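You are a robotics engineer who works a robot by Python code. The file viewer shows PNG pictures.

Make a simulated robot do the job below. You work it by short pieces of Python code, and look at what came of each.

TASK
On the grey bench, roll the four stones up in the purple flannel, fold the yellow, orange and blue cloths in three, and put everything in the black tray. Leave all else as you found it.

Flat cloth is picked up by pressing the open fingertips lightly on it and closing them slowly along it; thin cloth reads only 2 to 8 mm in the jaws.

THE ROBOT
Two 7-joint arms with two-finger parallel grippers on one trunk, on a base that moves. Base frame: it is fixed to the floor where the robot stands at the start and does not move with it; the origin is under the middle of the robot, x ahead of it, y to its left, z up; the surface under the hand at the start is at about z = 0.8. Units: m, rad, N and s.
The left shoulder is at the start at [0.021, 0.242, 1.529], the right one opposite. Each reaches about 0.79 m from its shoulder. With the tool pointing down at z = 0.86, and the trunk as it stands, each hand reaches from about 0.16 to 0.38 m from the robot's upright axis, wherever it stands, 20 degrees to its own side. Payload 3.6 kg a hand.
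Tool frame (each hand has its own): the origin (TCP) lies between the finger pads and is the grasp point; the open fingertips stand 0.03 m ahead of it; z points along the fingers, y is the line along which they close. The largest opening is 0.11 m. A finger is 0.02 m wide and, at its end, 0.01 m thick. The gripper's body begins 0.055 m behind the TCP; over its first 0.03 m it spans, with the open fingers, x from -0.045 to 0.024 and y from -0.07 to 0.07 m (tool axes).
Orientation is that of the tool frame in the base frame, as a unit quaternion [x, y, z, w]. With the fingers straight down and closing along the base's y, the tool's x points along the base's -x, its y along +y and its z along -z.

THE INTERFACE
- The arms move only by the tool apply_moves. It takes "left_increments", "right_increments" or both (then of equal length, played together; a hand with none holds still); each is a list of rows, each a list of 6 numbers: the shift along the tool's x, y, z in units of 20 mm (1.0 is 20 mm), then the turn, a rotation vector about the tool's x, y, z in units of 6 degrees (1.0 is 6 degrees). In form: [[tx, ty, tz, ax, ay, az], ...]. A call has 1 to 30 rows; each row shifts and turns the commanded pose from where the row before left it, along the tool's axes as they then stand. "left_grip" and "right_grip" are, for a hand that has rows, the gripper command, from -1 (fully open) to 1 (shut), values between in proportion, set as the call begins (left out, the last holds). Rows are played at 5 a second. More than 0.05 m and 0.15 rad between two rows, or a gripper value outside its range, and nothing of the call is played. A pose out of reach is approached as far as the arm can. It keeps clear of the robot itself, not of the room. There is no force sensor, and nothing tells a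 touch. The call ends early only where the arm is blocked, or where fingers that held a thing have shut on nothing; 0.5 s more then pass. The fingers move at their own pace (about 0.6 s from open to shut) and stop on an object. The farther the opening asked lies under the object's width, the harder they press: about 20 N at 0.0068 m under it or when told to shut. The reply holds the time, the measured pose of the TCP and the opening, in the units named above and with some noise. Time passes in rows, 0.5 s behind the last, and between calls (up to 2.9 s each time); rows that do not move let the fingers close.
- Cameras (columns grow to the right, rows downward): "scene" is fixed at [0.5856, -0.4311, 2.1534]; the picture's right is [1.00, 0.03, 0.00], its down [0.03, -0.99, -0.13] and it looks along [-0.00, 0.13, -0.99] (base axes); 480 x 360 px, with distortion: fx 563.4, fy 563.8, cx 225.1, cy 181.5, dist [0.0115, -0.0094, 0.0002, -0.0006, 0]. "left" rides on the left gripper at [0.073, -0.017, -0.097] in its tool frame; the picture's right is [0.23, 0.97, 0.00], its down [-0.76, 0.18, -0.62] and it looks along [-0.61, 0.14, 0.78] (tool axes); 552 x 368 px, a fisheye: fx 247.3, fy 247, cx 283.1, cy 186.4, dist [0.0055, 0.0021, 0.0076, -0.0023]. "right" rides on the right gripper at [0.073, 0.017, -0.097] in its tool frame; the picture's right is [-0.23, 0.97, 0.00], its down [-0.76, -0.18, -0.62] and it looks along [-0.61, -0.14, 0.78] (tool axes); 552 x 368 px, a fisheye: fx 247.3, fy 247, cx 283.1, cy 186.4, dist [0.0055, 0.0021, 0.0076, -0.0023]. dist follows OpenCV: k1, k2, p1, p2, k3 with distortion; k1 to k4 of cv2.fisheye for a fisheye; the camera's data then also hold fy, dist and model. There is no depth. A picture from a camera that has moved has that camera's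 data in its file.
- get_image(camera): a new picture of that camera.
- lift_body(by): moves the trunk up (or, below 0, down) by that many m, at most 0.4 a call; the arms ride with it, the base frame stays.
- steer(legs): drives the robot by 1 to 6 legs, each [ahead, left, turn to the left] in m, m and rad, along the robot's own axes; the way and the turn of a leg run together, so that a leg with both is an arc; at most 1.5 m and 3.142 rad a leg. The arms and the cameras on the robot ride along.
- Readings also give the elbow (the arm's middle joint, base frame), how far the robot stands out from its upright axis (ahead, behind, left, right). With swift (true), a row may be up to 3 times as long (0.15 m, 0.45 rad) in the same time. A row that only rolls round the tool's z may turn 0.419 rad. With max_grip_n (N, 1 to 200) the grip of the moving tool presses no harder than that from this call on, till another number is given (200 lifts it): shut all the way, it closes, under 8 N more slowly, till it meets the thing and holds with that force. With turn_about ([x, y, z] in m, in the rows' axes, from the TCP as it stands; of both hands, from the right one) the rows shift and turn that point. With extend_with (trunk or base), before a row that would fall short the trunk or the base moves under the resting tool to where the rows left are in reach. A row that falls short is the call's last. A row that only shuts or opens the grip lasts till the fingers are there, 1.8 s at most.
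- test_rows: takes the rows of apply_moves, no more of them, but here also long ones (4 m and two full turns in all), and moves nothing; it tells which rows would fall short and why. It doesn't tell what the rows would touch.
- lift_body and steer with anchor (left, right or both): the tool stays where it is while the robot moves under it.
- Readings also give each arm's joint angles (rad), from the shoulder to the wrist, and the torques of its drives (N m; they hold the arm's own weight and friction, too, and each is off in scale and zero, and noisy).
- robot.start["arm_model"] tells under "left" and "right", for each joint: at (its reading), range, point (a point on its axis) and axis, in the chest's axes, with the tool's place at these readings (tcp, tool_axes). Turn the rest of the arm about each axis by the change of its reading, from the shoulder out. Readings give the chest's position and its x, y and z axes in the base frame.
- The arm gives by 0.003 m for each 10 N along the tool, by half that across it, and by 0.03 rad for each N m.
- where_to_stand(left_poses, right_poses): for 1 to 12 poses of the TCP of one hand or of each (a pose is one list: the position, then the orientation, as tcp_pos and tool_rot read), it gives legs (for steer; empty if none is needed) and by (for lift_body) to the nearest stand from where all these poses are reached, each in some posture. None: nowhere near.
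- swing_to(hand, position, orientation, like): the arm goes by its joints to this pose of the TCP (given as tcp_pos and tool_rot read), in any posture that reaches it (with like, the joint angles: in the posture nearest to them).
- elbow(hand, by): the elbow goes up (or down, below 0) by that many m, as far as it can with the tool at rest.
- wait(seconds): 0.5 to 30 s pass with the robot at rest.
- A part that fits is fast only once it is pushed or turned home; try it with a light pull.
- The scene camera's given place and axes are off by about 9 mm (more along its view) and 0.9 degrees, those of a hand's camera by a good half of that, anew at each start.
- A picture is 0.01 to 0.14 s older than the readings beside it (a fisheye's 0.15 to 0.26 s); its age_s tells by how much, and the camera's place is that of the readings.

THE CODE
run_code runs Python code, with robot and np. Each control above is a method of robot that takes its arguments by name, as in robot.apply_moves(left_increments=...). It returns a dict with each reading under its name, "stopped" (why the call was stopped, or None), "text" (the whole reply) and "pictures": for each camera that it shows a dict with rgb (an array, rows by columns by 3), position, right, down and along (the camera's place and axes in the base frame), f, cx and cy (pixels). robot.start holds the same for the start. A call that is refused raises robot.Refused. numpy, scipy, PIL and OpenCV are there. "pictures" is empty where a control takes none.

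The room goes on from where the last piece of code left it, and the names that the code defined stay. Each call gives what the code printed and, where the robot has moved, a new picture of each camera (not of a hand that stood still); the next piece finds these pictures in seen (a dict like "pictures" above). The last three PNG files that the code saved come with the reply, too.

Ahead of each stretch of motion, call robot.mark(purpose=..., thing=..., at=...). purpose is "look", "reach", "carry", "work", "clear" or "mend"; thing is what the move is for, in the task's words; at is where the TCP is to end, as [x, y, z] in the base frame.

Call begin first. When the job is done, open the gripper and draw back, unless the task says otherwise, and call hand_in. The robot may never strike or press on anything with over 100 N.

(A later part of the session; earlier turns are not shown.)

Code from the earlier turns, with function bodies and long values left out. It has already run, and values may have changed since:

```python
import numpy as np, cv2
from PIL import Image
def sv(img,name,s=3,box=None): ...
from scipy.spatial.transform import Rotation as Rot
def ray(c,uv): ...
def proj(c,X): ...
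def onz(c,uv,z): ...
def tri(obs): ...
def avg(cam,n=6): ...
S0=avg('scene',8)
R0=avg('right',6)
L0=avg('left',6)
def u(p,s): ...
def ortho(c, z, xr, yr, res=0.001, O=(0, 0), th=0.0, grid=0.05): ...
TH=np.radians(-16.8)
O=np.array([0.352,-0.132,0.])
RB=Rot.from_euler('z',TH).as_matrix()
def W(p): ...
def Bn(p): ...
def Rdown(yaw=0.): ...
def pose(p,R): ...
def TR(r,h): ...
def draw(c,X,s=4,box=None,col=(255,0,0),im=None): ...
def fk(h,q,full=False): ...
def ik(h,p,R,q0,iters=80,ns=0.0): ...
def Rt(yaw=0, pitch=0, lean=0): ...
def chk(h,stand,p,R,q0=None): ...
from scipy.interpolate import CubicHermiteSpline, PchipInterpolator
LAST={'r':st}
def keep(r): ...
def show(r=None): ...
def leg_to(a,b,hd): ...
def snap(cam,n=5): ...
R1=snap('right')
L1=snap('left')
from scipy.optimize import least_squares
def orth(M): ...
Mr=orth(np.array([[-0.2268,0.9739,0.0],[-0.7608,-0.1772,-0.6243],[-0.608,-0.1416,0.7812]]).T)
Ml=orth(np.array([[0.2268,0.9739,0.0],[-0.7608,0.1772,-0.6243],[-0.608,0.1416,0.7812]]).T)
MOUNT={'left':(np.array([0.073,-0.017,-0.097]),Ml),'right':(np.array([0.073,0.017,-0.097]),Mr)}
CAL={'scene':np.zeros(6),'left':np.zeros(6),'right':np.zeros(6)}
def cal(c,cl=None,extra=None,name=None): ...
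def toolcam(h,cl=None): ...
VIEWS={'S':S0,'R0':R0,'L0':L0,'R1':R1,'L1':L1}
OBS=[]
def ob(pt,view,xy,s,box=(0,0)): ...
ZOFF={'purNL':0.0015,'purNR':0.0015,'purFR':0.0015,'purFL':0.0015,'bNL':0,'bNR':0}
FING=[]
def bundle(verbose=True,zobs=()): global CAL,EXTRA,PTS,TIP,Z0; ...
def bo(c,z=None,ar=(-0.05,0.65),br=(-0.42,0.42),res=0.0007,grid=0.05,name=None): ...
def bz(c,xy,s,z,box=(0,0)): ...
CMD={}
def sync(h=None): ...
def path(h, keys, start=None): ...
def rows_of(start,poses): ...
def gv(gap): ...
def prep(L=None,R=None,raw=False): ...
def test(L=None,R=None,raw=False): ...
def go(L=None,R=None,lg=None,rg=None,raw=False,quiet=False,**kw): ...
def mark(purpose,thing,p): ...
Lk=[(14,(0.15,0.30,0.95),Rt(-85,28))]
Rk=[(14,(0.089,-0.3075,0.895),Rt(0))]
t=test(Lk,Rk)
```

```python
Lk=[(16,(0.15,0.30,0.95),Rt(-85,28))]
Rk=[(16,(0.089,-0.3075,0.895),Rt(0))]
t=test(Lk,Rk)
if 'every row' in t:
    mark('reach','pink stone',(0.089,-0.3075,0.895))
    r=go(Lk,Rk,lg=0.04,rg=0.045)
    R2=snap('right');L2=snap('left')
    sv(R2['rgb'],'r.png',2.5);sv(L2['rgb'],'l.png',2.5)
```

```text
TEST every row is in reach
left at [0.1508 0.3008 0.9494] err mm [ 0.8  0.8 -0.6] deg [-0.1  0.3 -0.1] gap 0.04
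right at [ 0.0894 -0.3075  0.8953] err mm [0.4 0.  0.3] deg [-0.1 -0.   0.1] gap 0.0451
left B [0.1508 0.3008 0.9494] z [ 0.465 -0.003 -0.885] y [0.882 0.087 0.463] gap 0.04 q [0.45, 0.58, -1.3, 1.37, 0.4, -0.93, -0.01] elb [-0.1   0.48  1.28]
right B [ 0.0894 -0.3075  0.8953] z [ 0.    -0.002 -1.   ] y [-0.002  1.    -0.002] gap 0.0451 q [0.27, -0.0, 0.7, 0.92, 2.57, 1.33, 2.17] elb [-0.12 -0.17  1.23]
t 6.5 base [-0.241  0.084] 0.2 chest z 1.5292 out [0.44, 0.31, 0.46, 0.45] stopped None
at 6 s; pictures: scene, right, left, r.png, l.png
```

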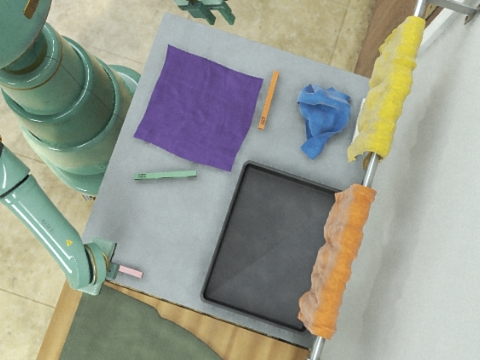

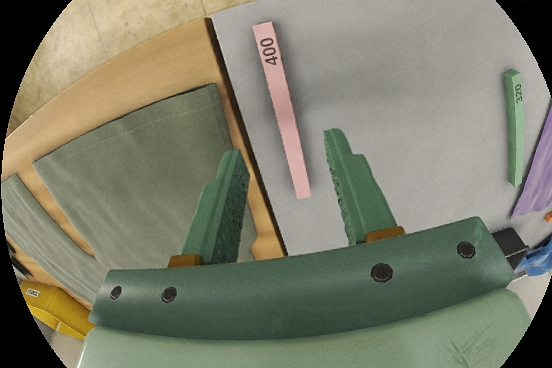

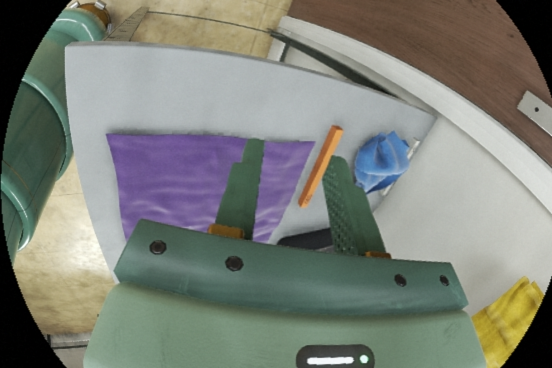

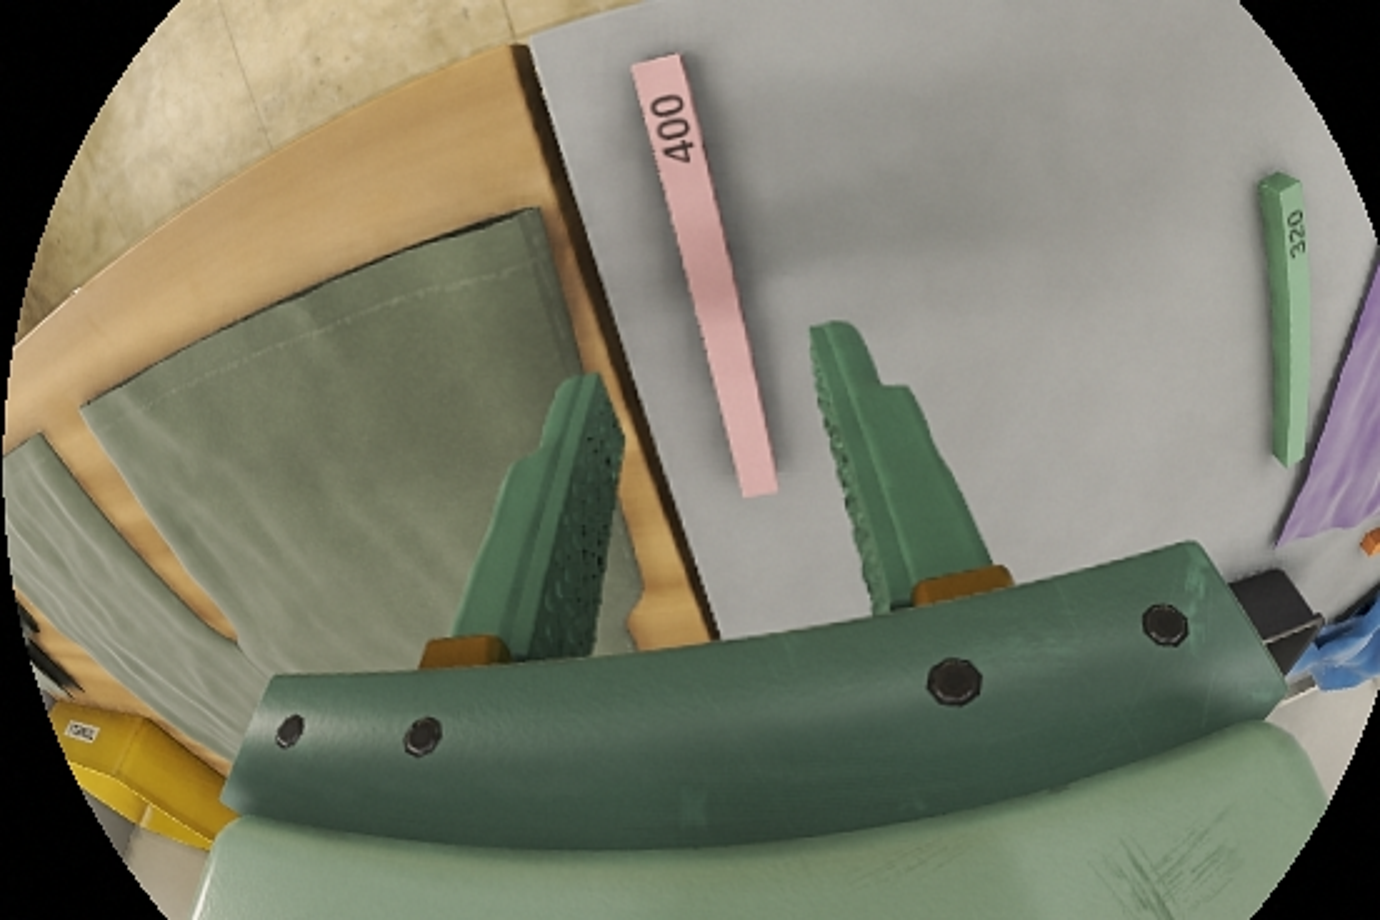

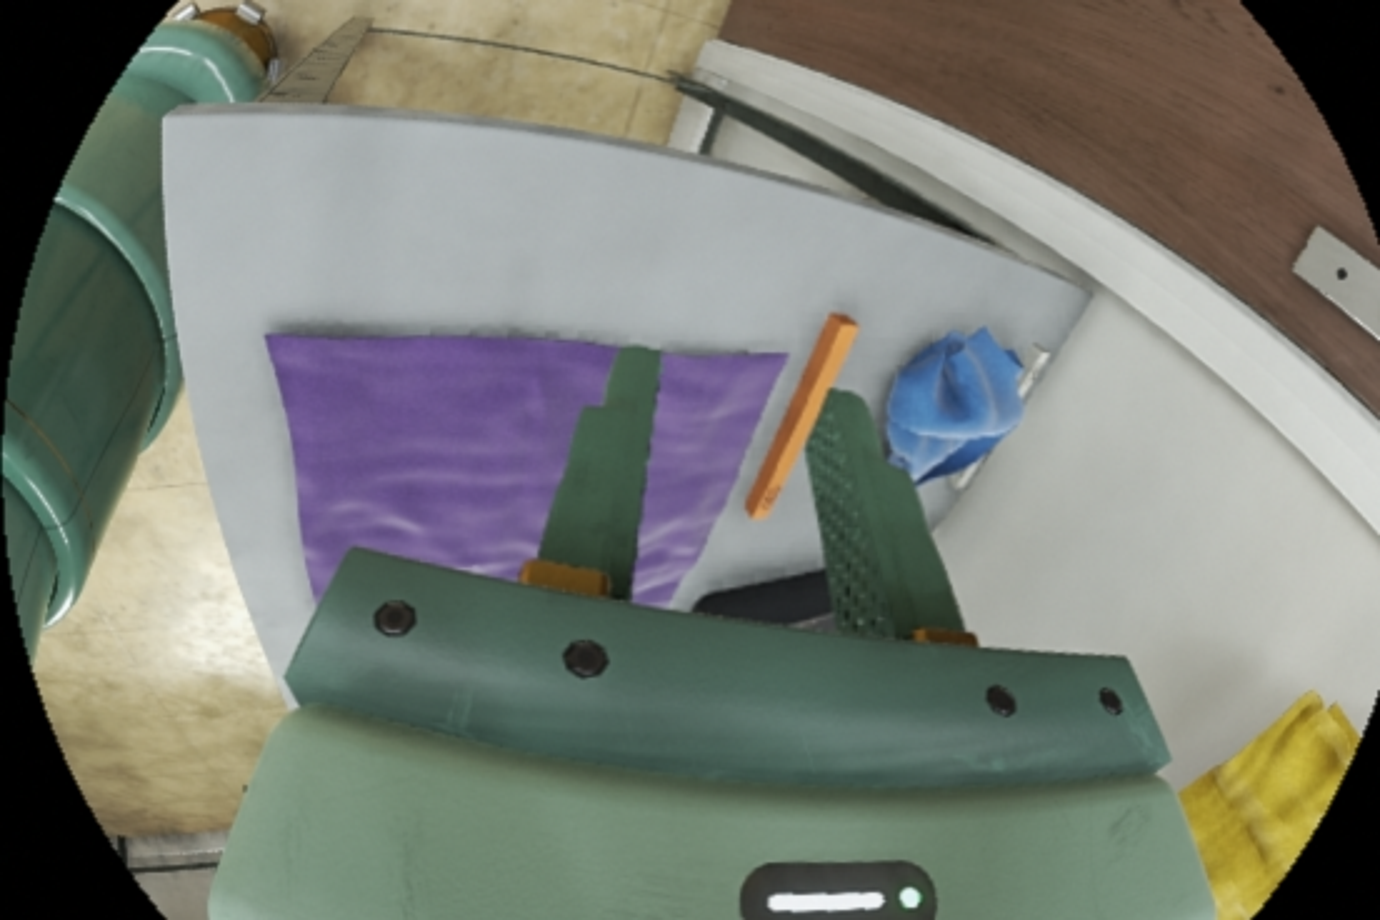

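```python
VIEWS['R2']=R2;VIEWS['L2']=L2
for pt,v,xy in [('bNR','R2',(530,37)),('trous','R2',(539,208)),('trous2','R2',(80,406)),('pinkNtop','R2',(655,59)),('pinkFtop','R2',(760,495)),('greenNtop','R2',(1291,184)),('greenFtop','R2',(1297,461)),('purFR','R2',(1277,547)),
  ('bNL','L2',(164,114)),('purNL','L2',(265,335)),('purFL','L2',(788,353)),('orLtop','L2',(846,322)),('orRtop','L2',(761,518)),('orLtop','R1',(1322,384)),('orRtop','R1',(1203,414)),('whL','L2',(1042,350)),('whR','L2',(958,488)),('bFL','L2',(1092,291))]:
    ob(pt,v,xy,2.5)
ob('orLtop','S',(829,213),3);ob('orRtop','S',(783,388),3);ob('whL','S',(1096,297),3)
ZOFF.update({'whR':0.012,'bFL':0.0,'orLtop':0.012,'orRtop':0.012,'pinkNtop':0.012,'pinkFtop':0.012})
FING+= [('right',(1,-1),0.045,u((597,372),2.5)),('right',(-1,-1),0.045,u((625,436),2.5)),('right',(1,1),0.045,u((810,326),2.5)),('left',(1,-1),0.04,u((661,350),2.5)),('left',(1,1),0.04,u((831,389),2.5)),('left',(-1,1),0.04,u((805,452),2.5))]
bundle()
for n,a,b in [('yel front L',(1313,691),(1138,148)),('yel back L',(1335,703),(1138,148))]:
    X,e=tri([(cal(L2),u(a,2.5)),(cal(S0),u(b,3))]);print(n,Bn(X),e)
sv(L2['rgb'],'l.png',8,(335,110,455,215))
```

```text
z0 0.7982941321643878 +- 0.003146150045960147 tip [0.0293 0.0095] cost 48.15143201776141
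scene [ 0.0045  0.0001 -0.002   0.0092  0.0201  0.0022]
left [-0.0069 -0.0042 -0.0033  0.0034 -0.0021 -0.0078]
right [ 0.0008 -0.0005  0.0103  0.0143 -0.0088 -0.0027]
bFL [0.5972 0.3273 0.7983]
bNL [0.0039 0.3312 0.7944]
bNR [-0.002  -0.3411  0.798 ]
foot [ 0.0294  0.2982 -0.0008]
greenFtop [ 0.2096 -0.0375  0.8085]
greenNtop [ 0.0702 -0.0903  0.8067]
orLtop [0.3176 0.2668 0.8091]
orRtop [0.3253 0.1163 0.8101]
pinkFtop [ 0.1655 -0.3084  0.8103]
pinkNtop [ 0.0156 -0.3072  0.81  ]
purFL [0.2933 0.2408 0.8008]
purFR [ 0.2882 -0.0075  0.8001]
purNL [0.0415 0.2493 0.8029]
purNR [0.0352 0.0007 0.8004]
trous [ 0.048  -0.3525  0.8044]
trous2 [ 0.0443 -0.6323  0.806 ]
whL [0.5483 0.2679 0.8087]
whR [0.5577 0.1149 0.8103]
R0 [-0.0009  0.0003 -0.     -0.0007  0.003   0.002 ]
L0 [ 0.0002 -0.0002  0.0016 -0.0044 -0.0029 -0.0012]
R1 [-0.      0.0008 -0.0008  0.0001  0.0013  0.0007]
L1 [ 0.0024 -0.0014 -0.0003 -0.0005 -0.0006  0.0001]
R2 [-0.0031  0.0002 -0.0012 -0.0028  0.0038  0.0038]
L2 [ 0.0005  0.0002  0.0009  0.0003 -0.0046  0.0014]
big ('bNL', 'L0') [0.0621 3.0523]
big ('greenNtop', 'R0') [ 2.2252 -0.9547]
big ('right', (1, -1)) [ 2.0641 -1.1122]
big ('right', (1, 1)) [-3.0921  1.0245]
big ('left', (1, -1)) [2.362  0.8613]
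yel front L [0.4913 0.2543 1.1262] [0.0017, 0.0017]
yel back L [0.4904 0.2553 1.1391] [0.0046, 0.0046]
at 6 s; pictures: l.png
```

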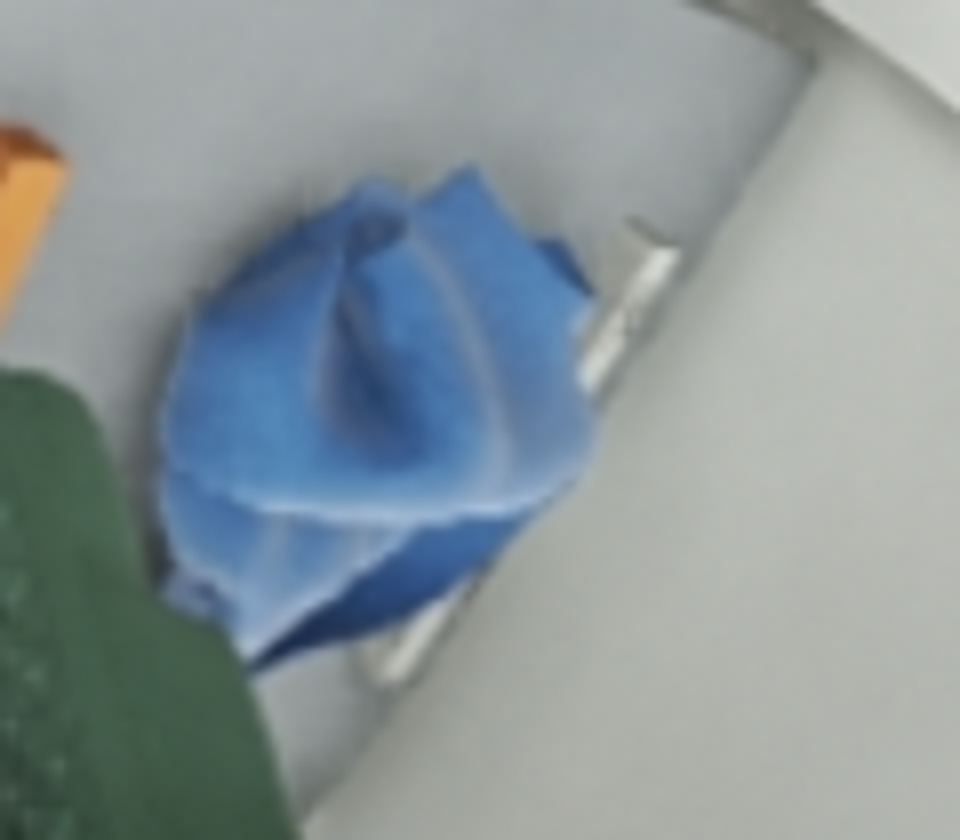

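```python
mark('reach','pink stone',(0.089,-0.3075,0.895))
r=keep(robot.lift_body(by=-0.24,anchor='both'));show();print(r['text'][:300])
print(CMD)
```

```text
left B [0.151  0.3005 0.9495] z [ 0.465 -0.002 -0.885] y [0.882 0.089 0.463] gap 0.04 q [0.67, 0.9, -1.12, 2.24, 1.0, -1.73, 0.24] elb [-0.07  0.56  1.12]
right B [ 0.0897 -0.3073  0.8951] z [-0.002 -0.002 -1.   ] y [-0.006  1.    -0.002] gap 0.0451 q [0.06, 0.24, 0.34, 1.96, 2.24, 2.7, 1.75] elb [-0.17 -0.24  0.99]
t 10.7 base [-0.241  0.084] 0.2 chest z 1.2896 out [0.44, 0.31, 0.54, 0.45] stopped None
time_s: 10.7
left_tcp_pos: [0.5834, 0.112, 0.9495]
left_tool_rot: [0.753, 0.613, 0.133, 0.199]
left_finger_gap: 0.04
left_joint angles: [0.672, 0.902, -1.115, 2.241, 1.004, -1.733, 0.244]
left_joint torques: [9.39, 3.25, 5.65, 3.65, -0.46, -0.04, -0.02]
left_elbow: [0.4469, 0.4232, 1.1189]
right_tcp
{'left': (array([0.15, 0.3 , 0.95]), array([[-0.077 ,  0.8796,  0.4695],
       [ 0.9962,  0.0872, -0.    ],
       [-0.0409,  0.4677, -0.8829]])), 'right': (array([ 0.089 , -0.3075,  0.895 ]), array([[-1.,  0.,  0.],
       [ 0.,  1.,  0.],
       [-0.,  0., -1.]]))}
at 11 s; pictures: scene
```

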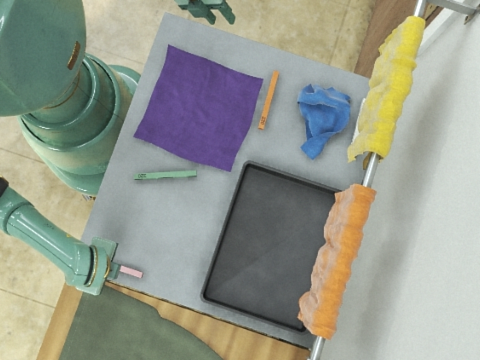

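```python
Z0=0.799
print(bz(R2,[(655,59),(760,495),(1291,184),(1297,461)],2.5,0.811))
c=bz(R2,[(655,59),(760,495)],2.5,0.811).mean(0);print(c)
g=np.array([c[0],c[1],0.833])
mark('reach','pink stone',g)
r=go(R=[(6,g,Rt(0))],quiet=True)
r=go(R=[(1,None,None)],rg=0.0,quiet=True)
R3=snap('right',3);sv(R3['rgb'],'r.png',2.5)
```

```text
[[ 0.0189 -0.3061  0.811 ]
 [ 0.1696 -0.3078  0.811 ]
 [ 0.0742 -0.0913  0.811 ]
 [ 0.2138 -0.0368  0.811 ]]
[ 0.0942 -0.3069  0.811 ]
right at [ 0.0945 -0.3062  0.8328] err mm [ 0.3  0.7 -0.2] deg [ 0.   0.  -0.2] gap 0.0451
right at [ 0.0951 -0.3062  0.8333] err mm [0.8 0.7 0.3] deg [-0.1  0.1 -0.2] gap 0.0
at 13 s; pictures: scene, right, r.png
```

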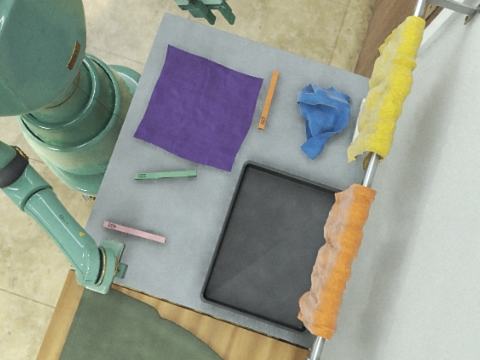

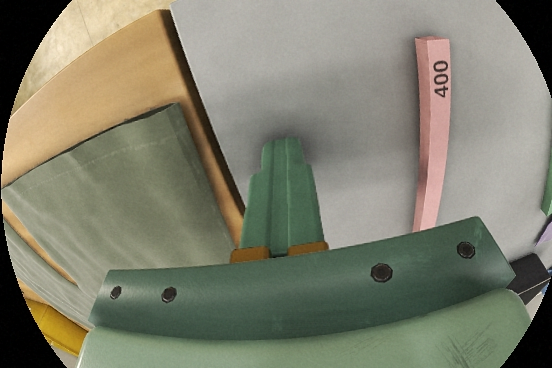

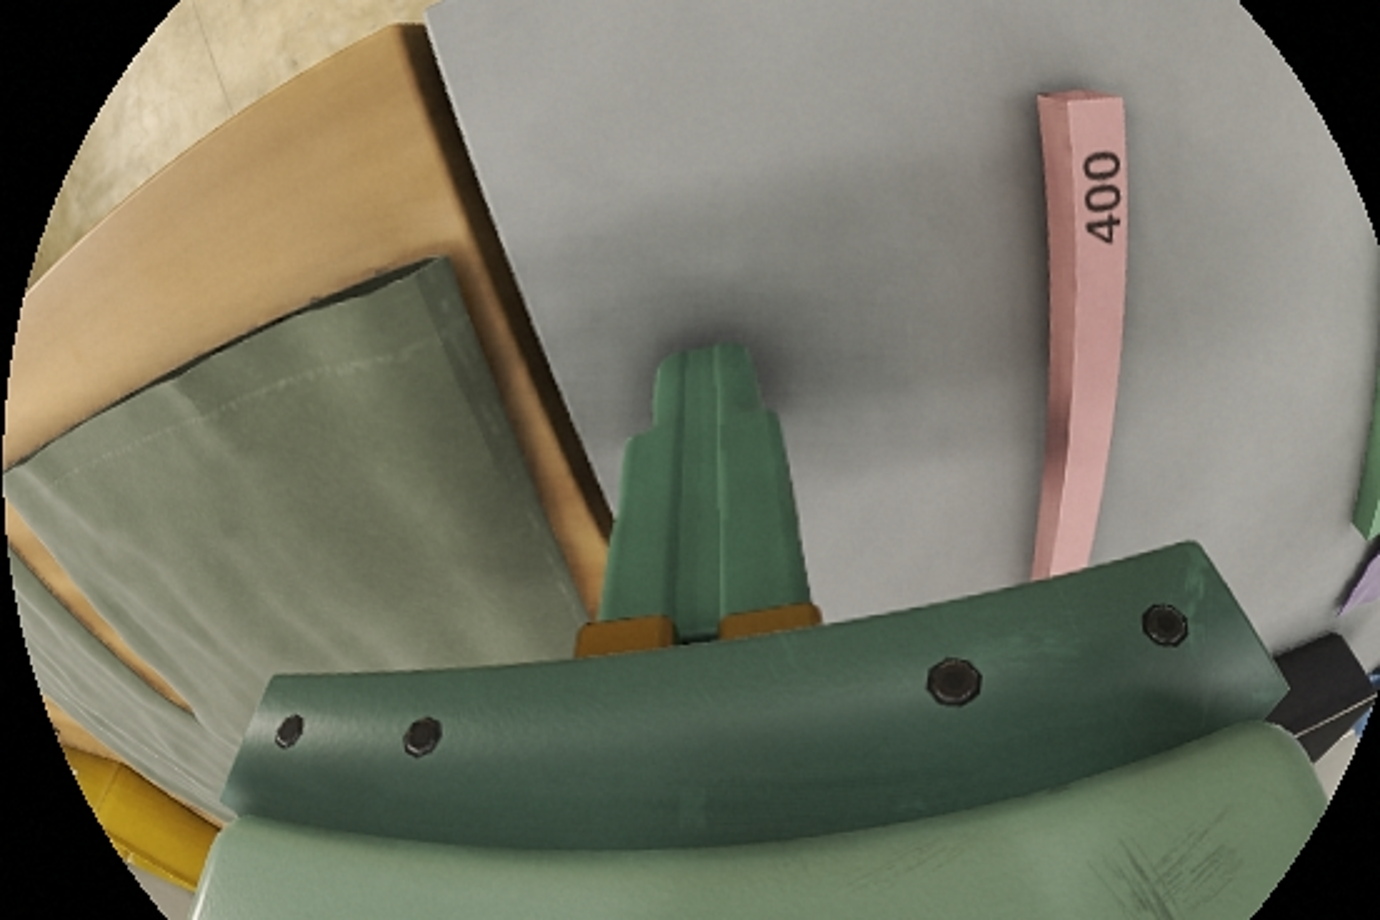

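```python
S3=snap('scene')
def mont(items,half=14,s=10,name='m.png',cols=5):
    tiles=[]
    for c,uv,lab in items:
        x0=int(round(uv[0]))-half;y0=int(round(uv[1]))-half
        im=np.array(Image.fromarray(c['rgb']).crop((x0,y0,x0+2*half,y0+2*half)).resize((2*half*s,2*half*s),Image.BICUBIC))
        q=(np.array(uv)-[x0,y0]+0.5)*s-0.5
        cv2.drawMarker(im,(int(q[0]),int(q[1])),(255,0,0),cv2.MARKER_CROSS,14,1)
        cv2.putText(im,lab,(3,14),0,0.5,(255,255,0),1); tiles.append(im)
    while len(tiles)%cols: tiles.append(np.zeros_like(tiles[0]))
    Image.fromarray(np.vstack([np.hstack(tiles[i:i+cols]) for i in range(0,len(tiles),cols)])).save(name)
VIEWS['R3']=R3
for pt,v,xy in [('bNR','R3',(425,10)),('trous','R3',(446,257)),('purFR','R3',(1338,614))]: ob(pt,v,xy,2.5)
mont([(VIEWS[v],uv,p+' '+v) for p,v,uv in OBS if v[0]=='R' and p in('bNR','trous','purFR','pinkNtop','pinkFtop')])
sv(R3['rgb'],'r.png',6,(230,20,470,250))
bundle()
```

```text
z0 0.798913377614898 +- 0.0030300265792063213 tip [0.0294 0.0095] cost 48.9792056535137
scene [ 0.0043  0.0002 -0.0011  0.0094  0.0206  0.0016]
left [-0.0069 -0.0043 -0.0032  0.0026 -0.0019 -0.0083]
right [ 0.0008 -0.0007  0.0104  0.0131 -0.0085 -0.0036]
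bFL [0.5975 0.3273 0.7989]
bNL [0.0044 0.331  0.7945]
bNR [-0.0011 -0.3405  0.7986]
foot [ 0.0308  0.2981 -0.0006]
greenFtop [ 0.2101 -0.0373  0.8091]
greenNtop [ 0.0708 -0.0901  0.8071]
orLtop [0.3178 0.2668 0.8096]
orRtop [0.3256 0.1164 0.8107]
pinkFtop [ 0.1661 -0.3079  0.8109]
pinkNtop [ 0.0164 -0.3068  0.8106]
purFL [0.2935 0.2408 0.8014]
purFR [ 0.2887 -0.0073  0.8009]
purNL [0.0419 0.2492 0.8032]
purNR [0.0357 0.0008 0.8009]
trous [ 0.0488 -0.3519  0.8051]
trous2 [ 0.0453 -0.6315  0.8064]
whL [0.5482 0.2679 0.8095]
whR [0.5584 0.1148 0.8109]
R0 [-0.0006  0.0004  0.     -0.0006  0.0022  0.0019]
L0 [ 0.0005 -0.0003  0.0018 -0.005  -0.0034 -0.0011]
R1 [ 0.0004  0.001  -0.0007  0.0004  0.0005  0.0005]
L1 [ 0.0028 -0.0016 -0.0001 -0.0008 -0.0009  0.0003]
R2 [-0.0023  0.0004 -0.0009 -0.0025  0.0031  0.0034]
L2 [ 0.0006  0.0001  0.0011  0.0001 -0.0053  0.0016]
R3 [-0.0015 -0.0001 -0.0008 -0.001   0.0027  0.0017]
big ('bNL', 'L0') [0.0299 3.0012]
big ('greenNtop', 'R0') [ 2.2072 -0.9452]
big ('right', (1, -1)) [ 2.0517 -1.1921]
big ('right', (1, 1)) [-3.068   1.0595]
big ('left', (1, -1)) [2.3901 0.8384]
at 13 s; pictures: m.png, r.png
```

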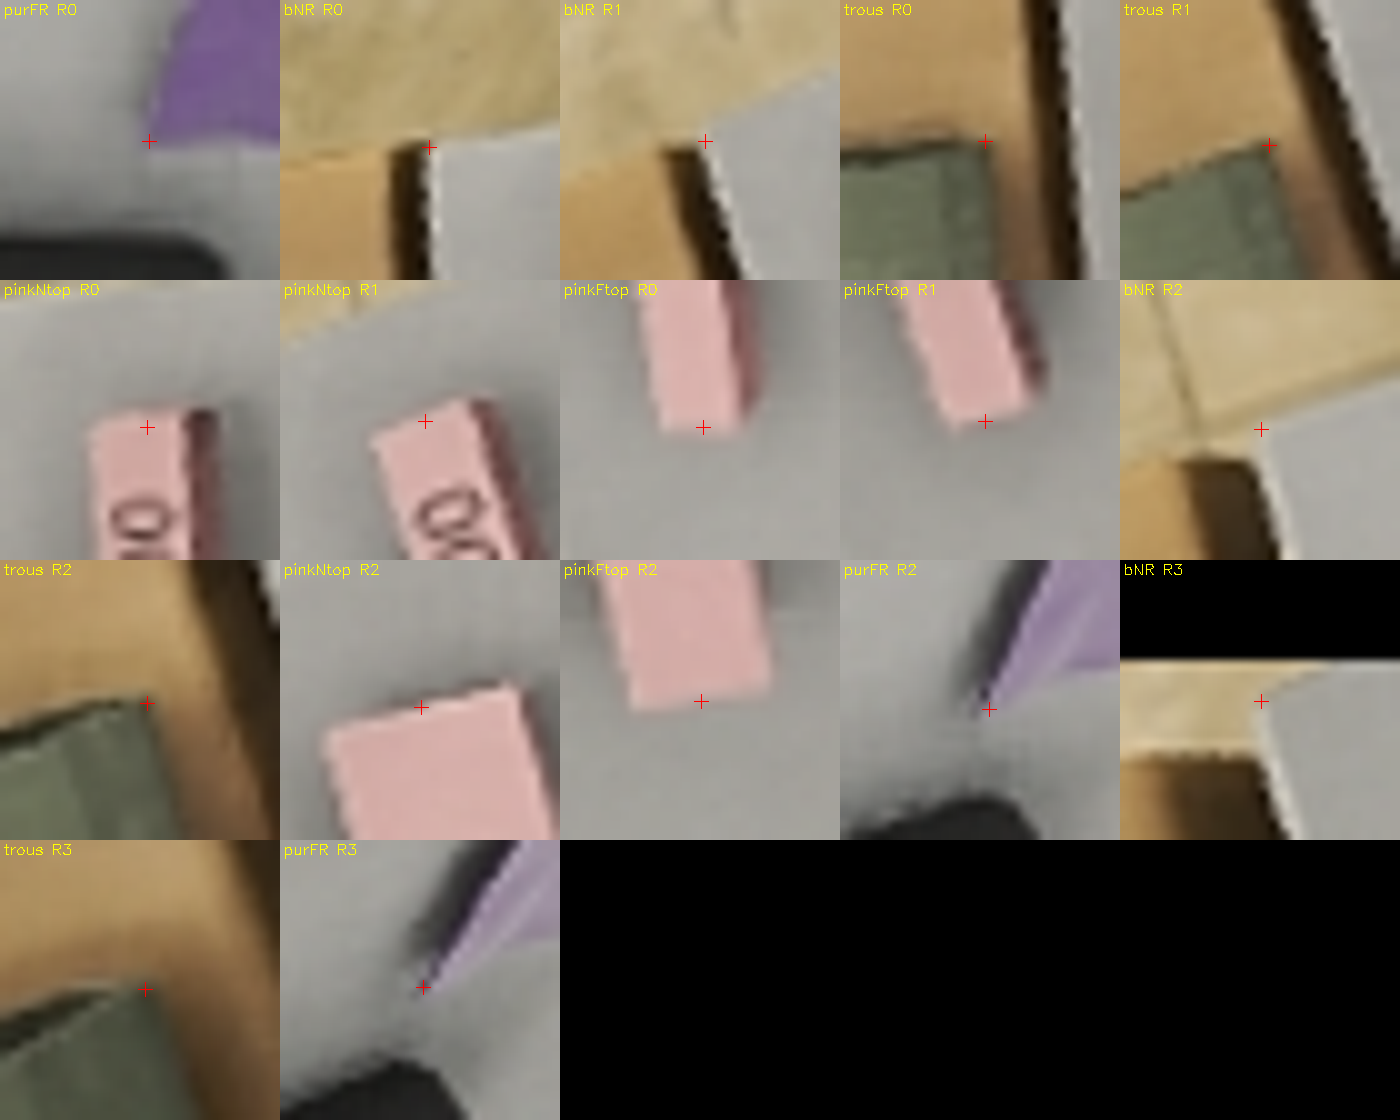

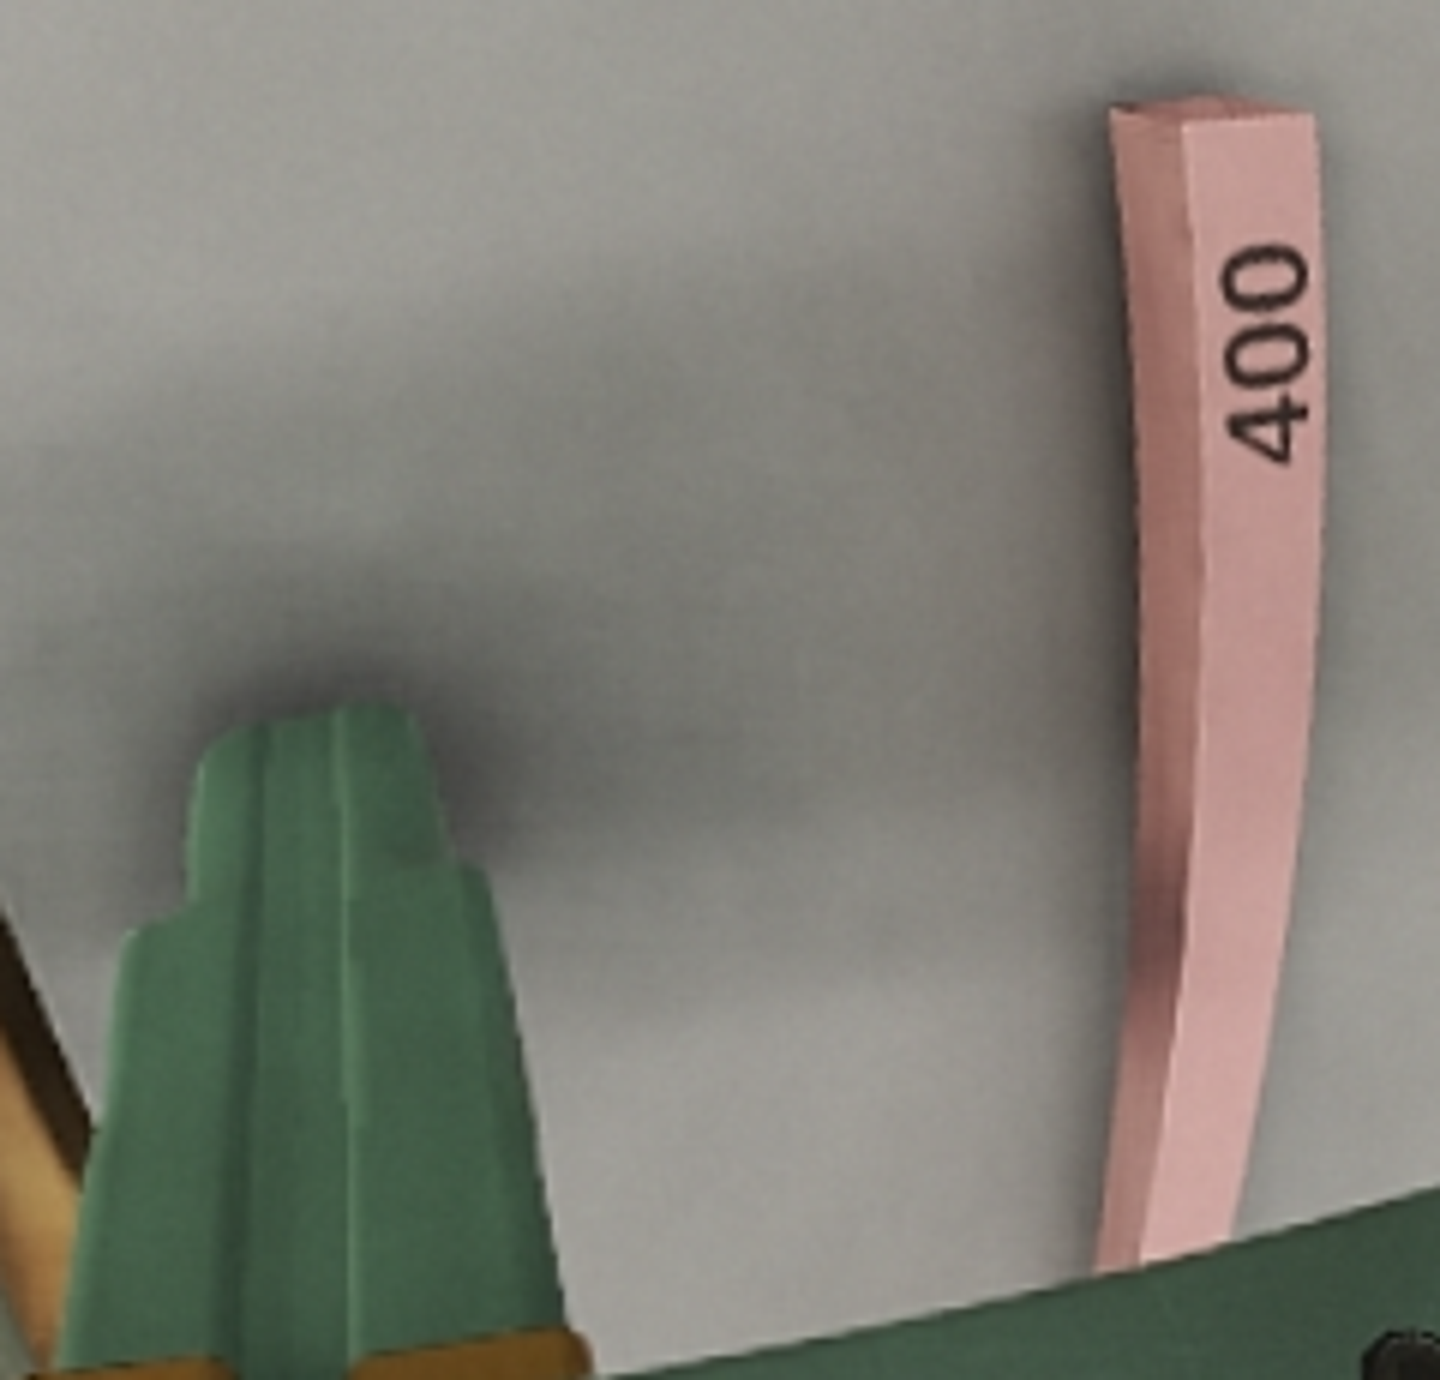

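```python
def hsvmask(c,lo,hi):
    h=cv2.cvtColor(c['rgb'],cv2.COLOR_RGB2HSV); return cv2.inRange(h,np.array(lo),np.array(hi))>0
def stick(c,colfun,z,ar,br):
    m=bo(c,z,ar,br,0.0005,0).astype(float); k=colfun(m[...,0],m[...,1],m[...,2]).astype(np.uint8)
    n,lab,stt,_=cv2.connectedComponentsWithStats(k); i=1+np.argmax(stt[1:,4]); yy,xx=np.nonzero(lab==i)
    P=np.c_[ar[1]-yy*0.0005,br[1]-xx*0.0005]; c0=P.mean(0); w,v=np.linalg.eigh(np.cov(P.T)); d=v[:,1]*np.sign(v[0,1]+1e-9)
    s=(P-c0)@d; t=(P-c0)@np.array([-d[1],d[0]])
    return c0+d*(s.max()+s.min())/2,np.degrees(np.arctan2(d[1],d[0])),s.max()-s.min(),np.percentile(t,98)-np.percentile(t,2)
pinkf=lambda r,g,b:(r-g>14)&(b>120)
greenf=lambda r,g,b:(g-r>22)&(g-b>14)&(g>130)
print(stick(S0,pinkf,0.808,(0,0.25),(-0.335,-0.15)),stick(S3,pinkf,0.808,(0,0.25),(-0.335,-0.15)),stick(S3,greenf,0.808,(0.05,0.25),(-0.15,0)))
print(bz(R3,[(1185,125),(1313,116),(1140,1266),(1230,1243)],6,0.808,(230,20)),bz(R3,[(1110,108),(1095,1272)],6,0.796,(230,20)))
```

```text
(array([ 0.0905, -0.3067]), np.float64(-0.1651859951340005), np.float64(0.15100946307497004), np.float64(0.012539128502992561)) (array([ 0.1155, -0.2168]), np.float64(2.7004304097269354), np.float64(0.15118567233938257), np.float64(0.012896268321523623)) (array([ 0.1402, -0.0644]), np.float64(21.575524910694867), np.float64(0.15116178543208758), np.float64(0.014441182518050075))
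[[ 0.0443 -0.2244  0.808 ]
 [ 0.0438 -0.2116  0.808 ]
 [ 0.1796 -0.2187  0.808 ]
 [ 0.1793 -0.2052  0.808 ]] [[ 0.0441 -0.2251  0.796 ]
 [ 0.1944 -0.2186  0.796 ]]
at 13 s; pictures: none, as the robot has not moved
```

```python
g=np.array([0.119,-0.215,0.826])
mark('mend','pink stone',g)
r=go(R=[(3,(0.099,-0.297,0.862),None),(5,(0.118,-0.219,0.864),Rt(2.7)),(4,g+[0,0,0.008],None),(2,g,None)],rg=0.04,quiet=True)
print(r['right_joint torques'])
R4=snap('right',3);sv(R4['rgb'],'r.png',5,(170,0,420,260))
```

```text
right at [ 0.1204 -0.215   0.8321] err mm [1.4 0.  6.1] deg [ 0.3 -0.4 -0. ] gap 0.0398
[2.88, -0.37, 0.2, 1.1, 0.02, -0.12, -0.13]
at 16 s; pictures: scene, right, r.png
```

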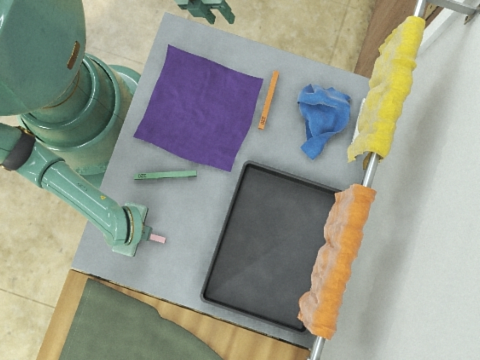

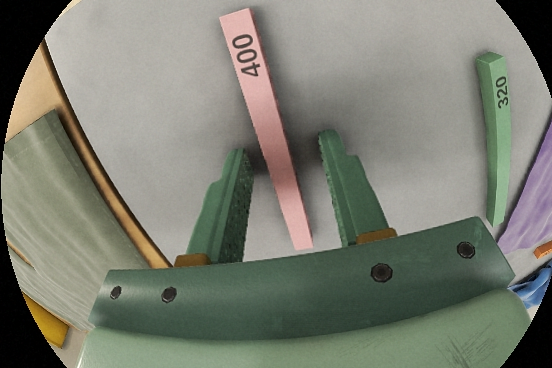

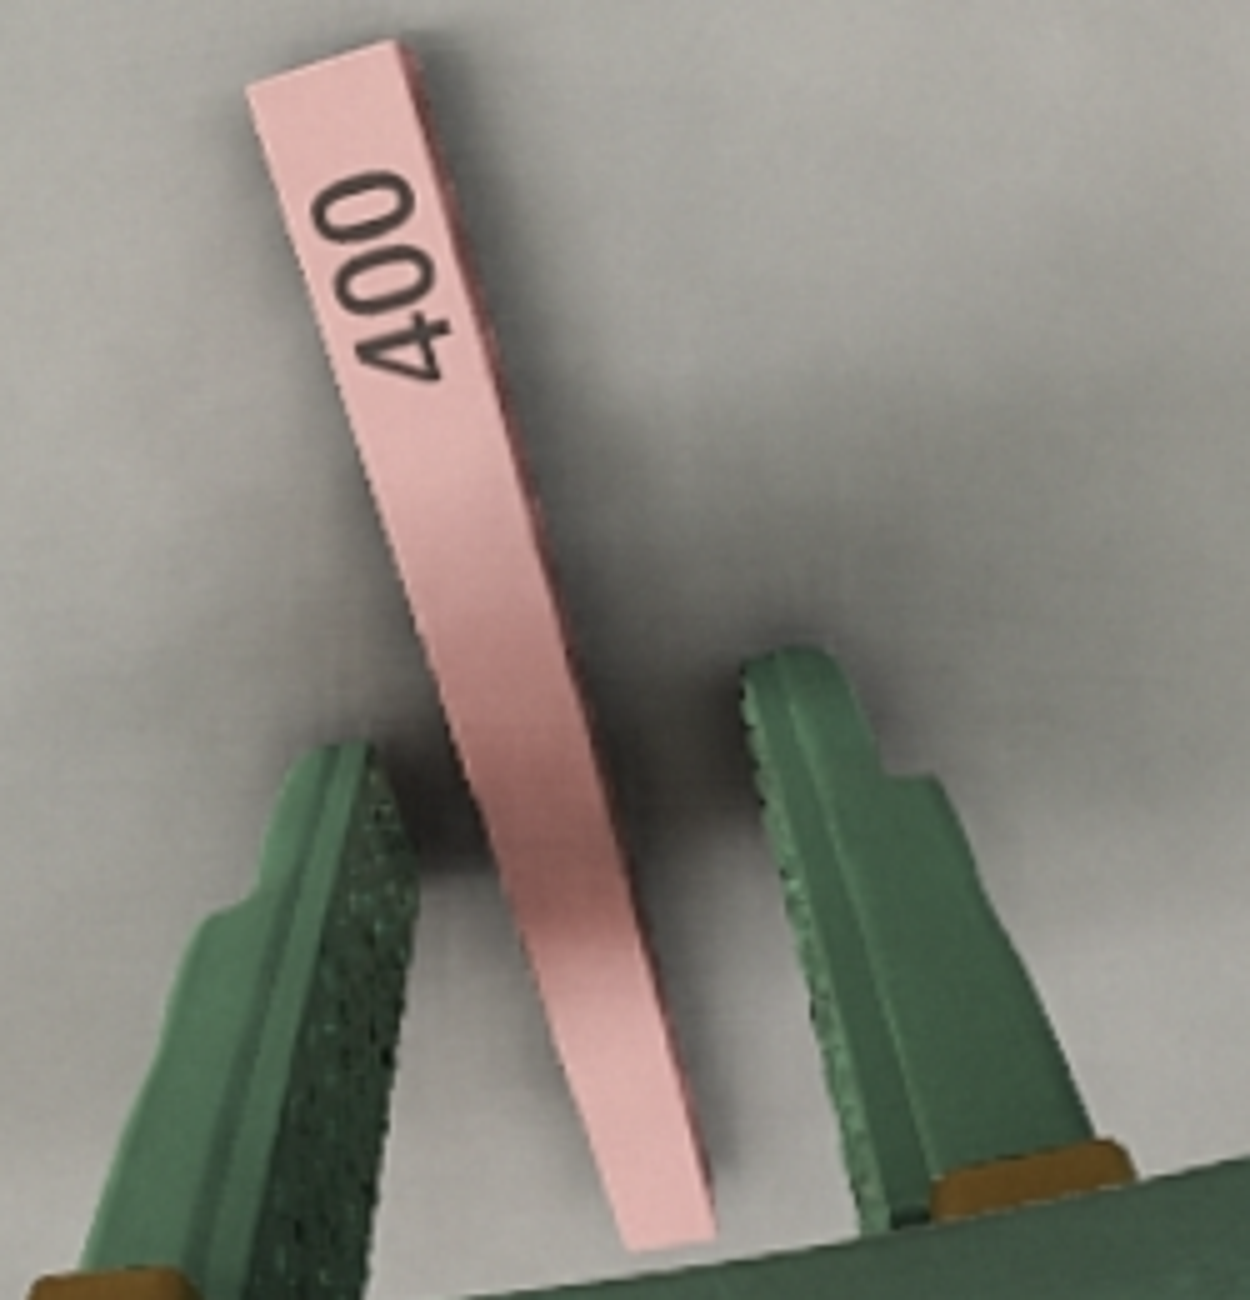

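```python
ZT={'right':0.832,'left':0.832}
mark('reach','pink stone',(0.119,-0.2165,0.834))
r=go(R=[(2,(0.119,-0.2165,0.834),None)],quiet=True)
r=go(R=[(1,None,None)],rg=0.008,max_grip_n=7,quiet=True)
print(r['time_s'],r['right_joint torques'])
```

```text
right at [ 0.1201 -0.2162  0.8338] err mm [ 1.1  0.3 -0.2] deg [0.1 0.  0.1] gap 0.04
right at [ 0.1197 -0.216   0.8342] err mm [0.7 0.5 0.2] deg [-0.2  0.2  0.2] gap 0.0127
19.4 [9.43, 0.24, 0.18, 4.35, 0.08, 0.08, -0.01]
at 19 s; pictures: scene, right
```

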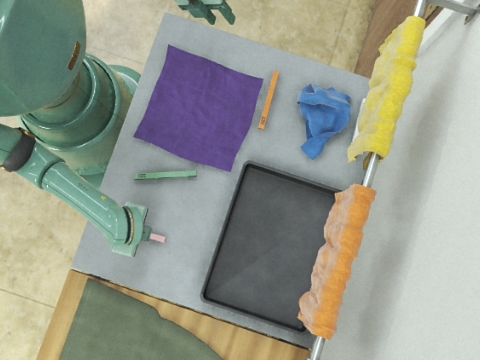

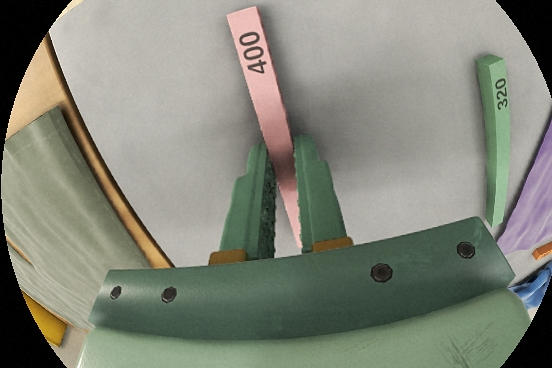

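```python
R5=snap('right',3)
gg=bz(R5,[(494,63),(499,222)],1,0.812);print(gg,gg.mean(0))
gc=np.array([0.1425,-0.0638]);ang=21.4;n=np.array([np.sin(np.radians(ang)),-np.cos(np.radians(ang))])
p=np.r_[gc+0.029*n,0.8345]
mark('carry','pink stone',p)
r=go(R=[(3,(0.122,-0.205,0.856),None),(6,p+[-0.001,-0.006,0.02],Rt(ang)),(4,p,None)],quiet=True)
R6=snap('right',3);sv(R6['rgb'],'r.png',5,(170,0,420,260))
```

```text
[[ 0.0738 -0.0938  0.812 ]
 [ 0.2087 -0.0371  0.812 ]] [ 0.1412 -0.0654  0.812 ]
right at [ 0.154  -0.0903  0.8343] err mm [ 0.9  0.5 -0.2] deg [ 0.1  0.3 -0. ] gap 0.0127
at 22 s; pictures: scene, right, r.png
```

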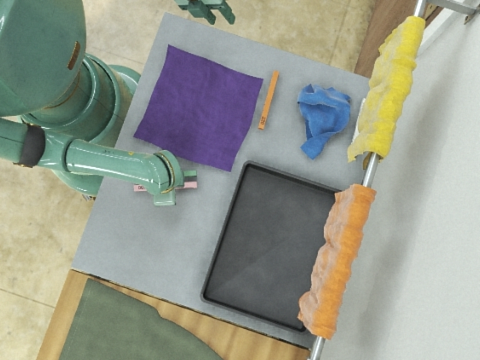

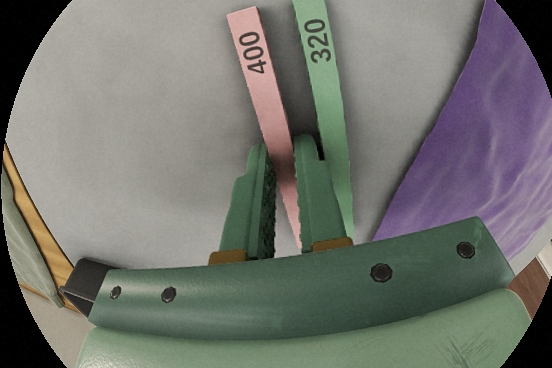

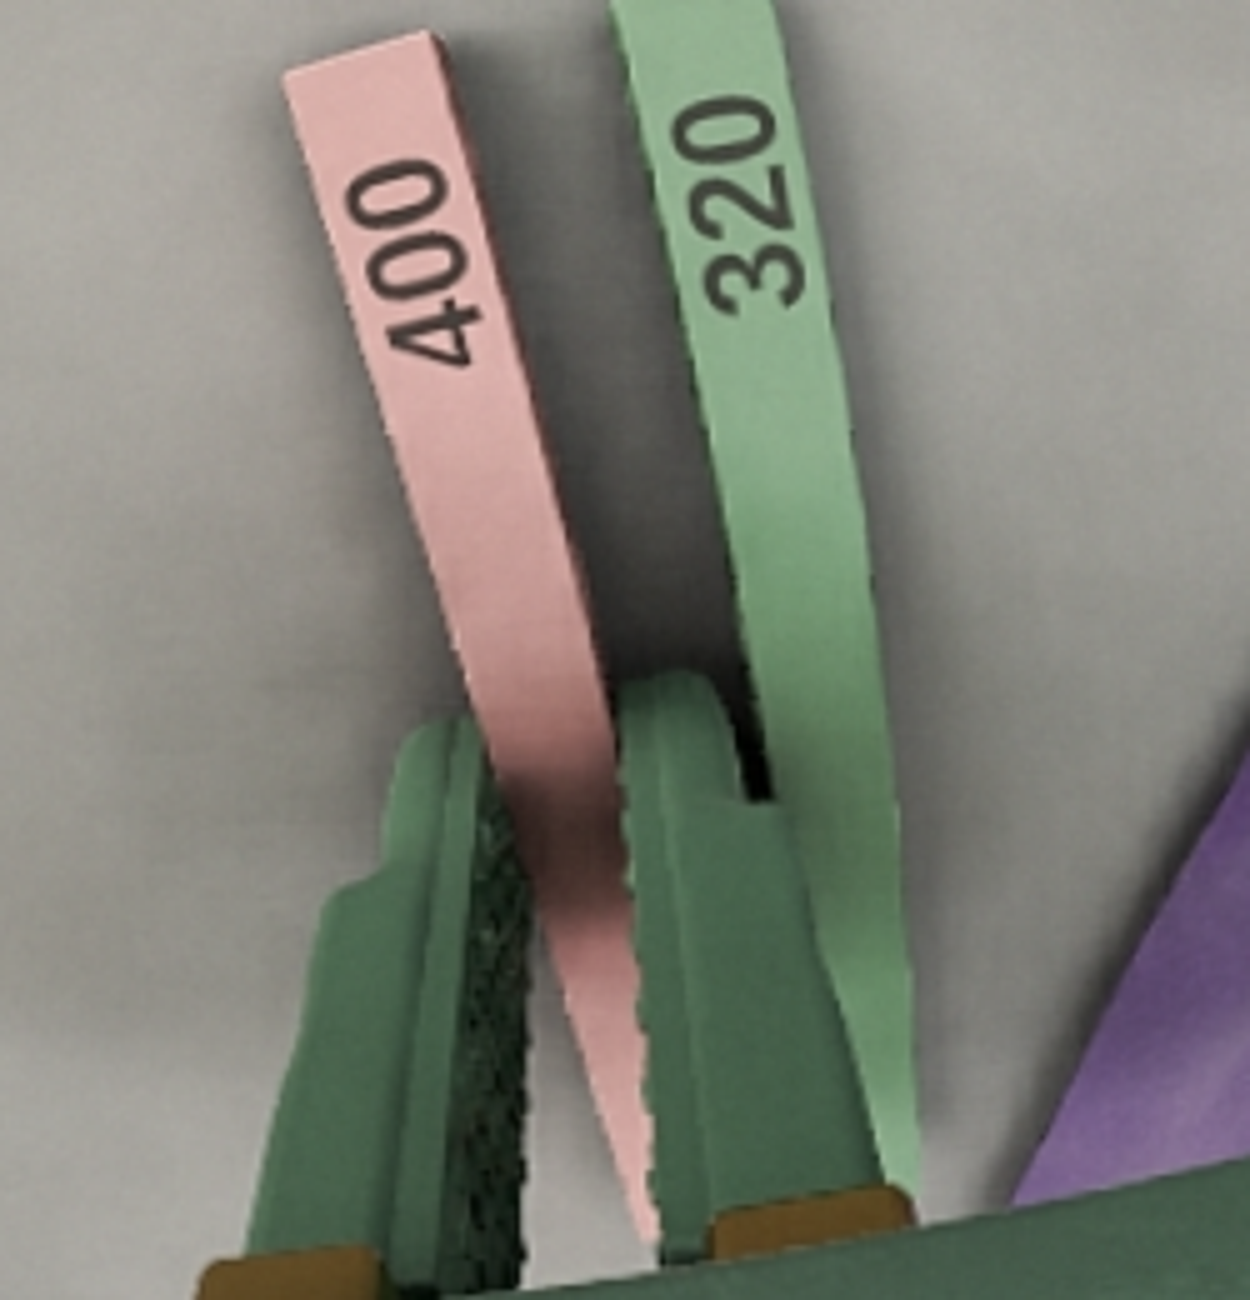

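```python
mid=gc+0.0145*n
mark('reach','pink and green stones',np.r_[mid,0.834])
r=go(R=[(2,None,None),(3,np.r_[p[:2]-0.001*n,0.854],None)],rg=0.0175,quiet=True)
r=go(R=[(3,np.r_[mid,0.854],None),(3,np.r_[mid,0.834],None)],rg=0.058,quiet=True)
r=go(R=[(1,None,None)],rg=0.019,max_grip_n=7,quiet=True)
```

```text
right at [ 0.1538 -0.0897  0.853 ] err mm [ 1.1  0.2 -1. ] deg [ 0.1  0.4 -0. ] gap 0.0177
right at [ 0.1488 -0.0764  0.8335] err mm [ 1.1  0.9 -0.5] deg [-0.4  0.2 -0. ] gap 0.0577
right at [ 0.1487 -0.0775  0.833 ] err mm [ 0.9 -0.2 -1. ] deg [ 0.2  0.2 -0. ] gap 0.0257
at 31 s; pictures: scene, right
```

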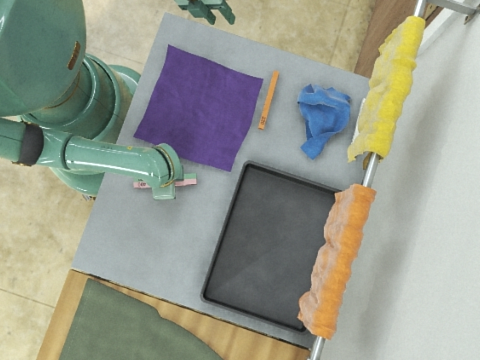

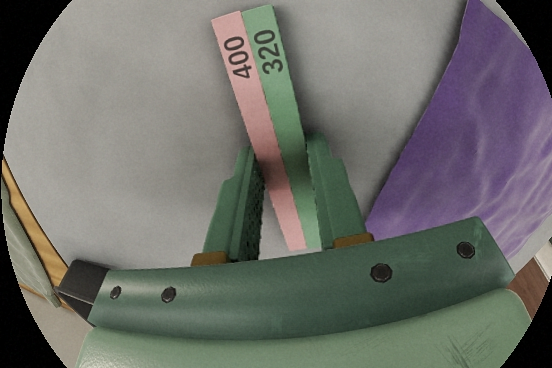

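```python
P1=np.array([0.198,0.116,0.837])
Rk=[(3,(0.151,-0.068,0.862),Rt(26)),(12,P1+[-0.002,-0.008,0.028],Rt(87)),(5,P1,Rt(89))]
t=test(R=Rk)
if 'every row' in t:
    mark('carry','pink and green stones',P1)
    r=go(R=Rk,max_grip_n=10)
    print(r['right_joint torques'])
```

```text
TEST every row is in reach
right at [0.1985 0.1158 0.8364] err mm [ 0.5 -0.2 -0.6] deg [-0.2  0.3 -0.2] gap 0.0255
left B [0.1512 0.3003 0.9487] z [ 0.463 -0.001 -0.886] y [0.883 0.089 0.461] gap 0.04 q [0.67, 0.9, -1.12, 2.24, 1.0, -1.73, 0.24] elb [-0.07  0.56  1.12]
right B [0.1985 0.1158 0.8364] z [-0.005 -0.004 -1.   ] y [-1.     0.021  0.005] gap 0.0255 q [0.6, -0.23, -0.66, 1.06, 2.64, 1.99, 1.62] elb [-0.03 -0.06  1.04]
t 38.1 base [-0.241  0.084] 0.2 chest z 1.289 out [0.5, 0.31, 0.54, 0.31] stopped None
[15.12, -5.64, 1.21, 5.59, -0.03, 0.11, 0.01]
at 38 s; pictures: scene, right
```

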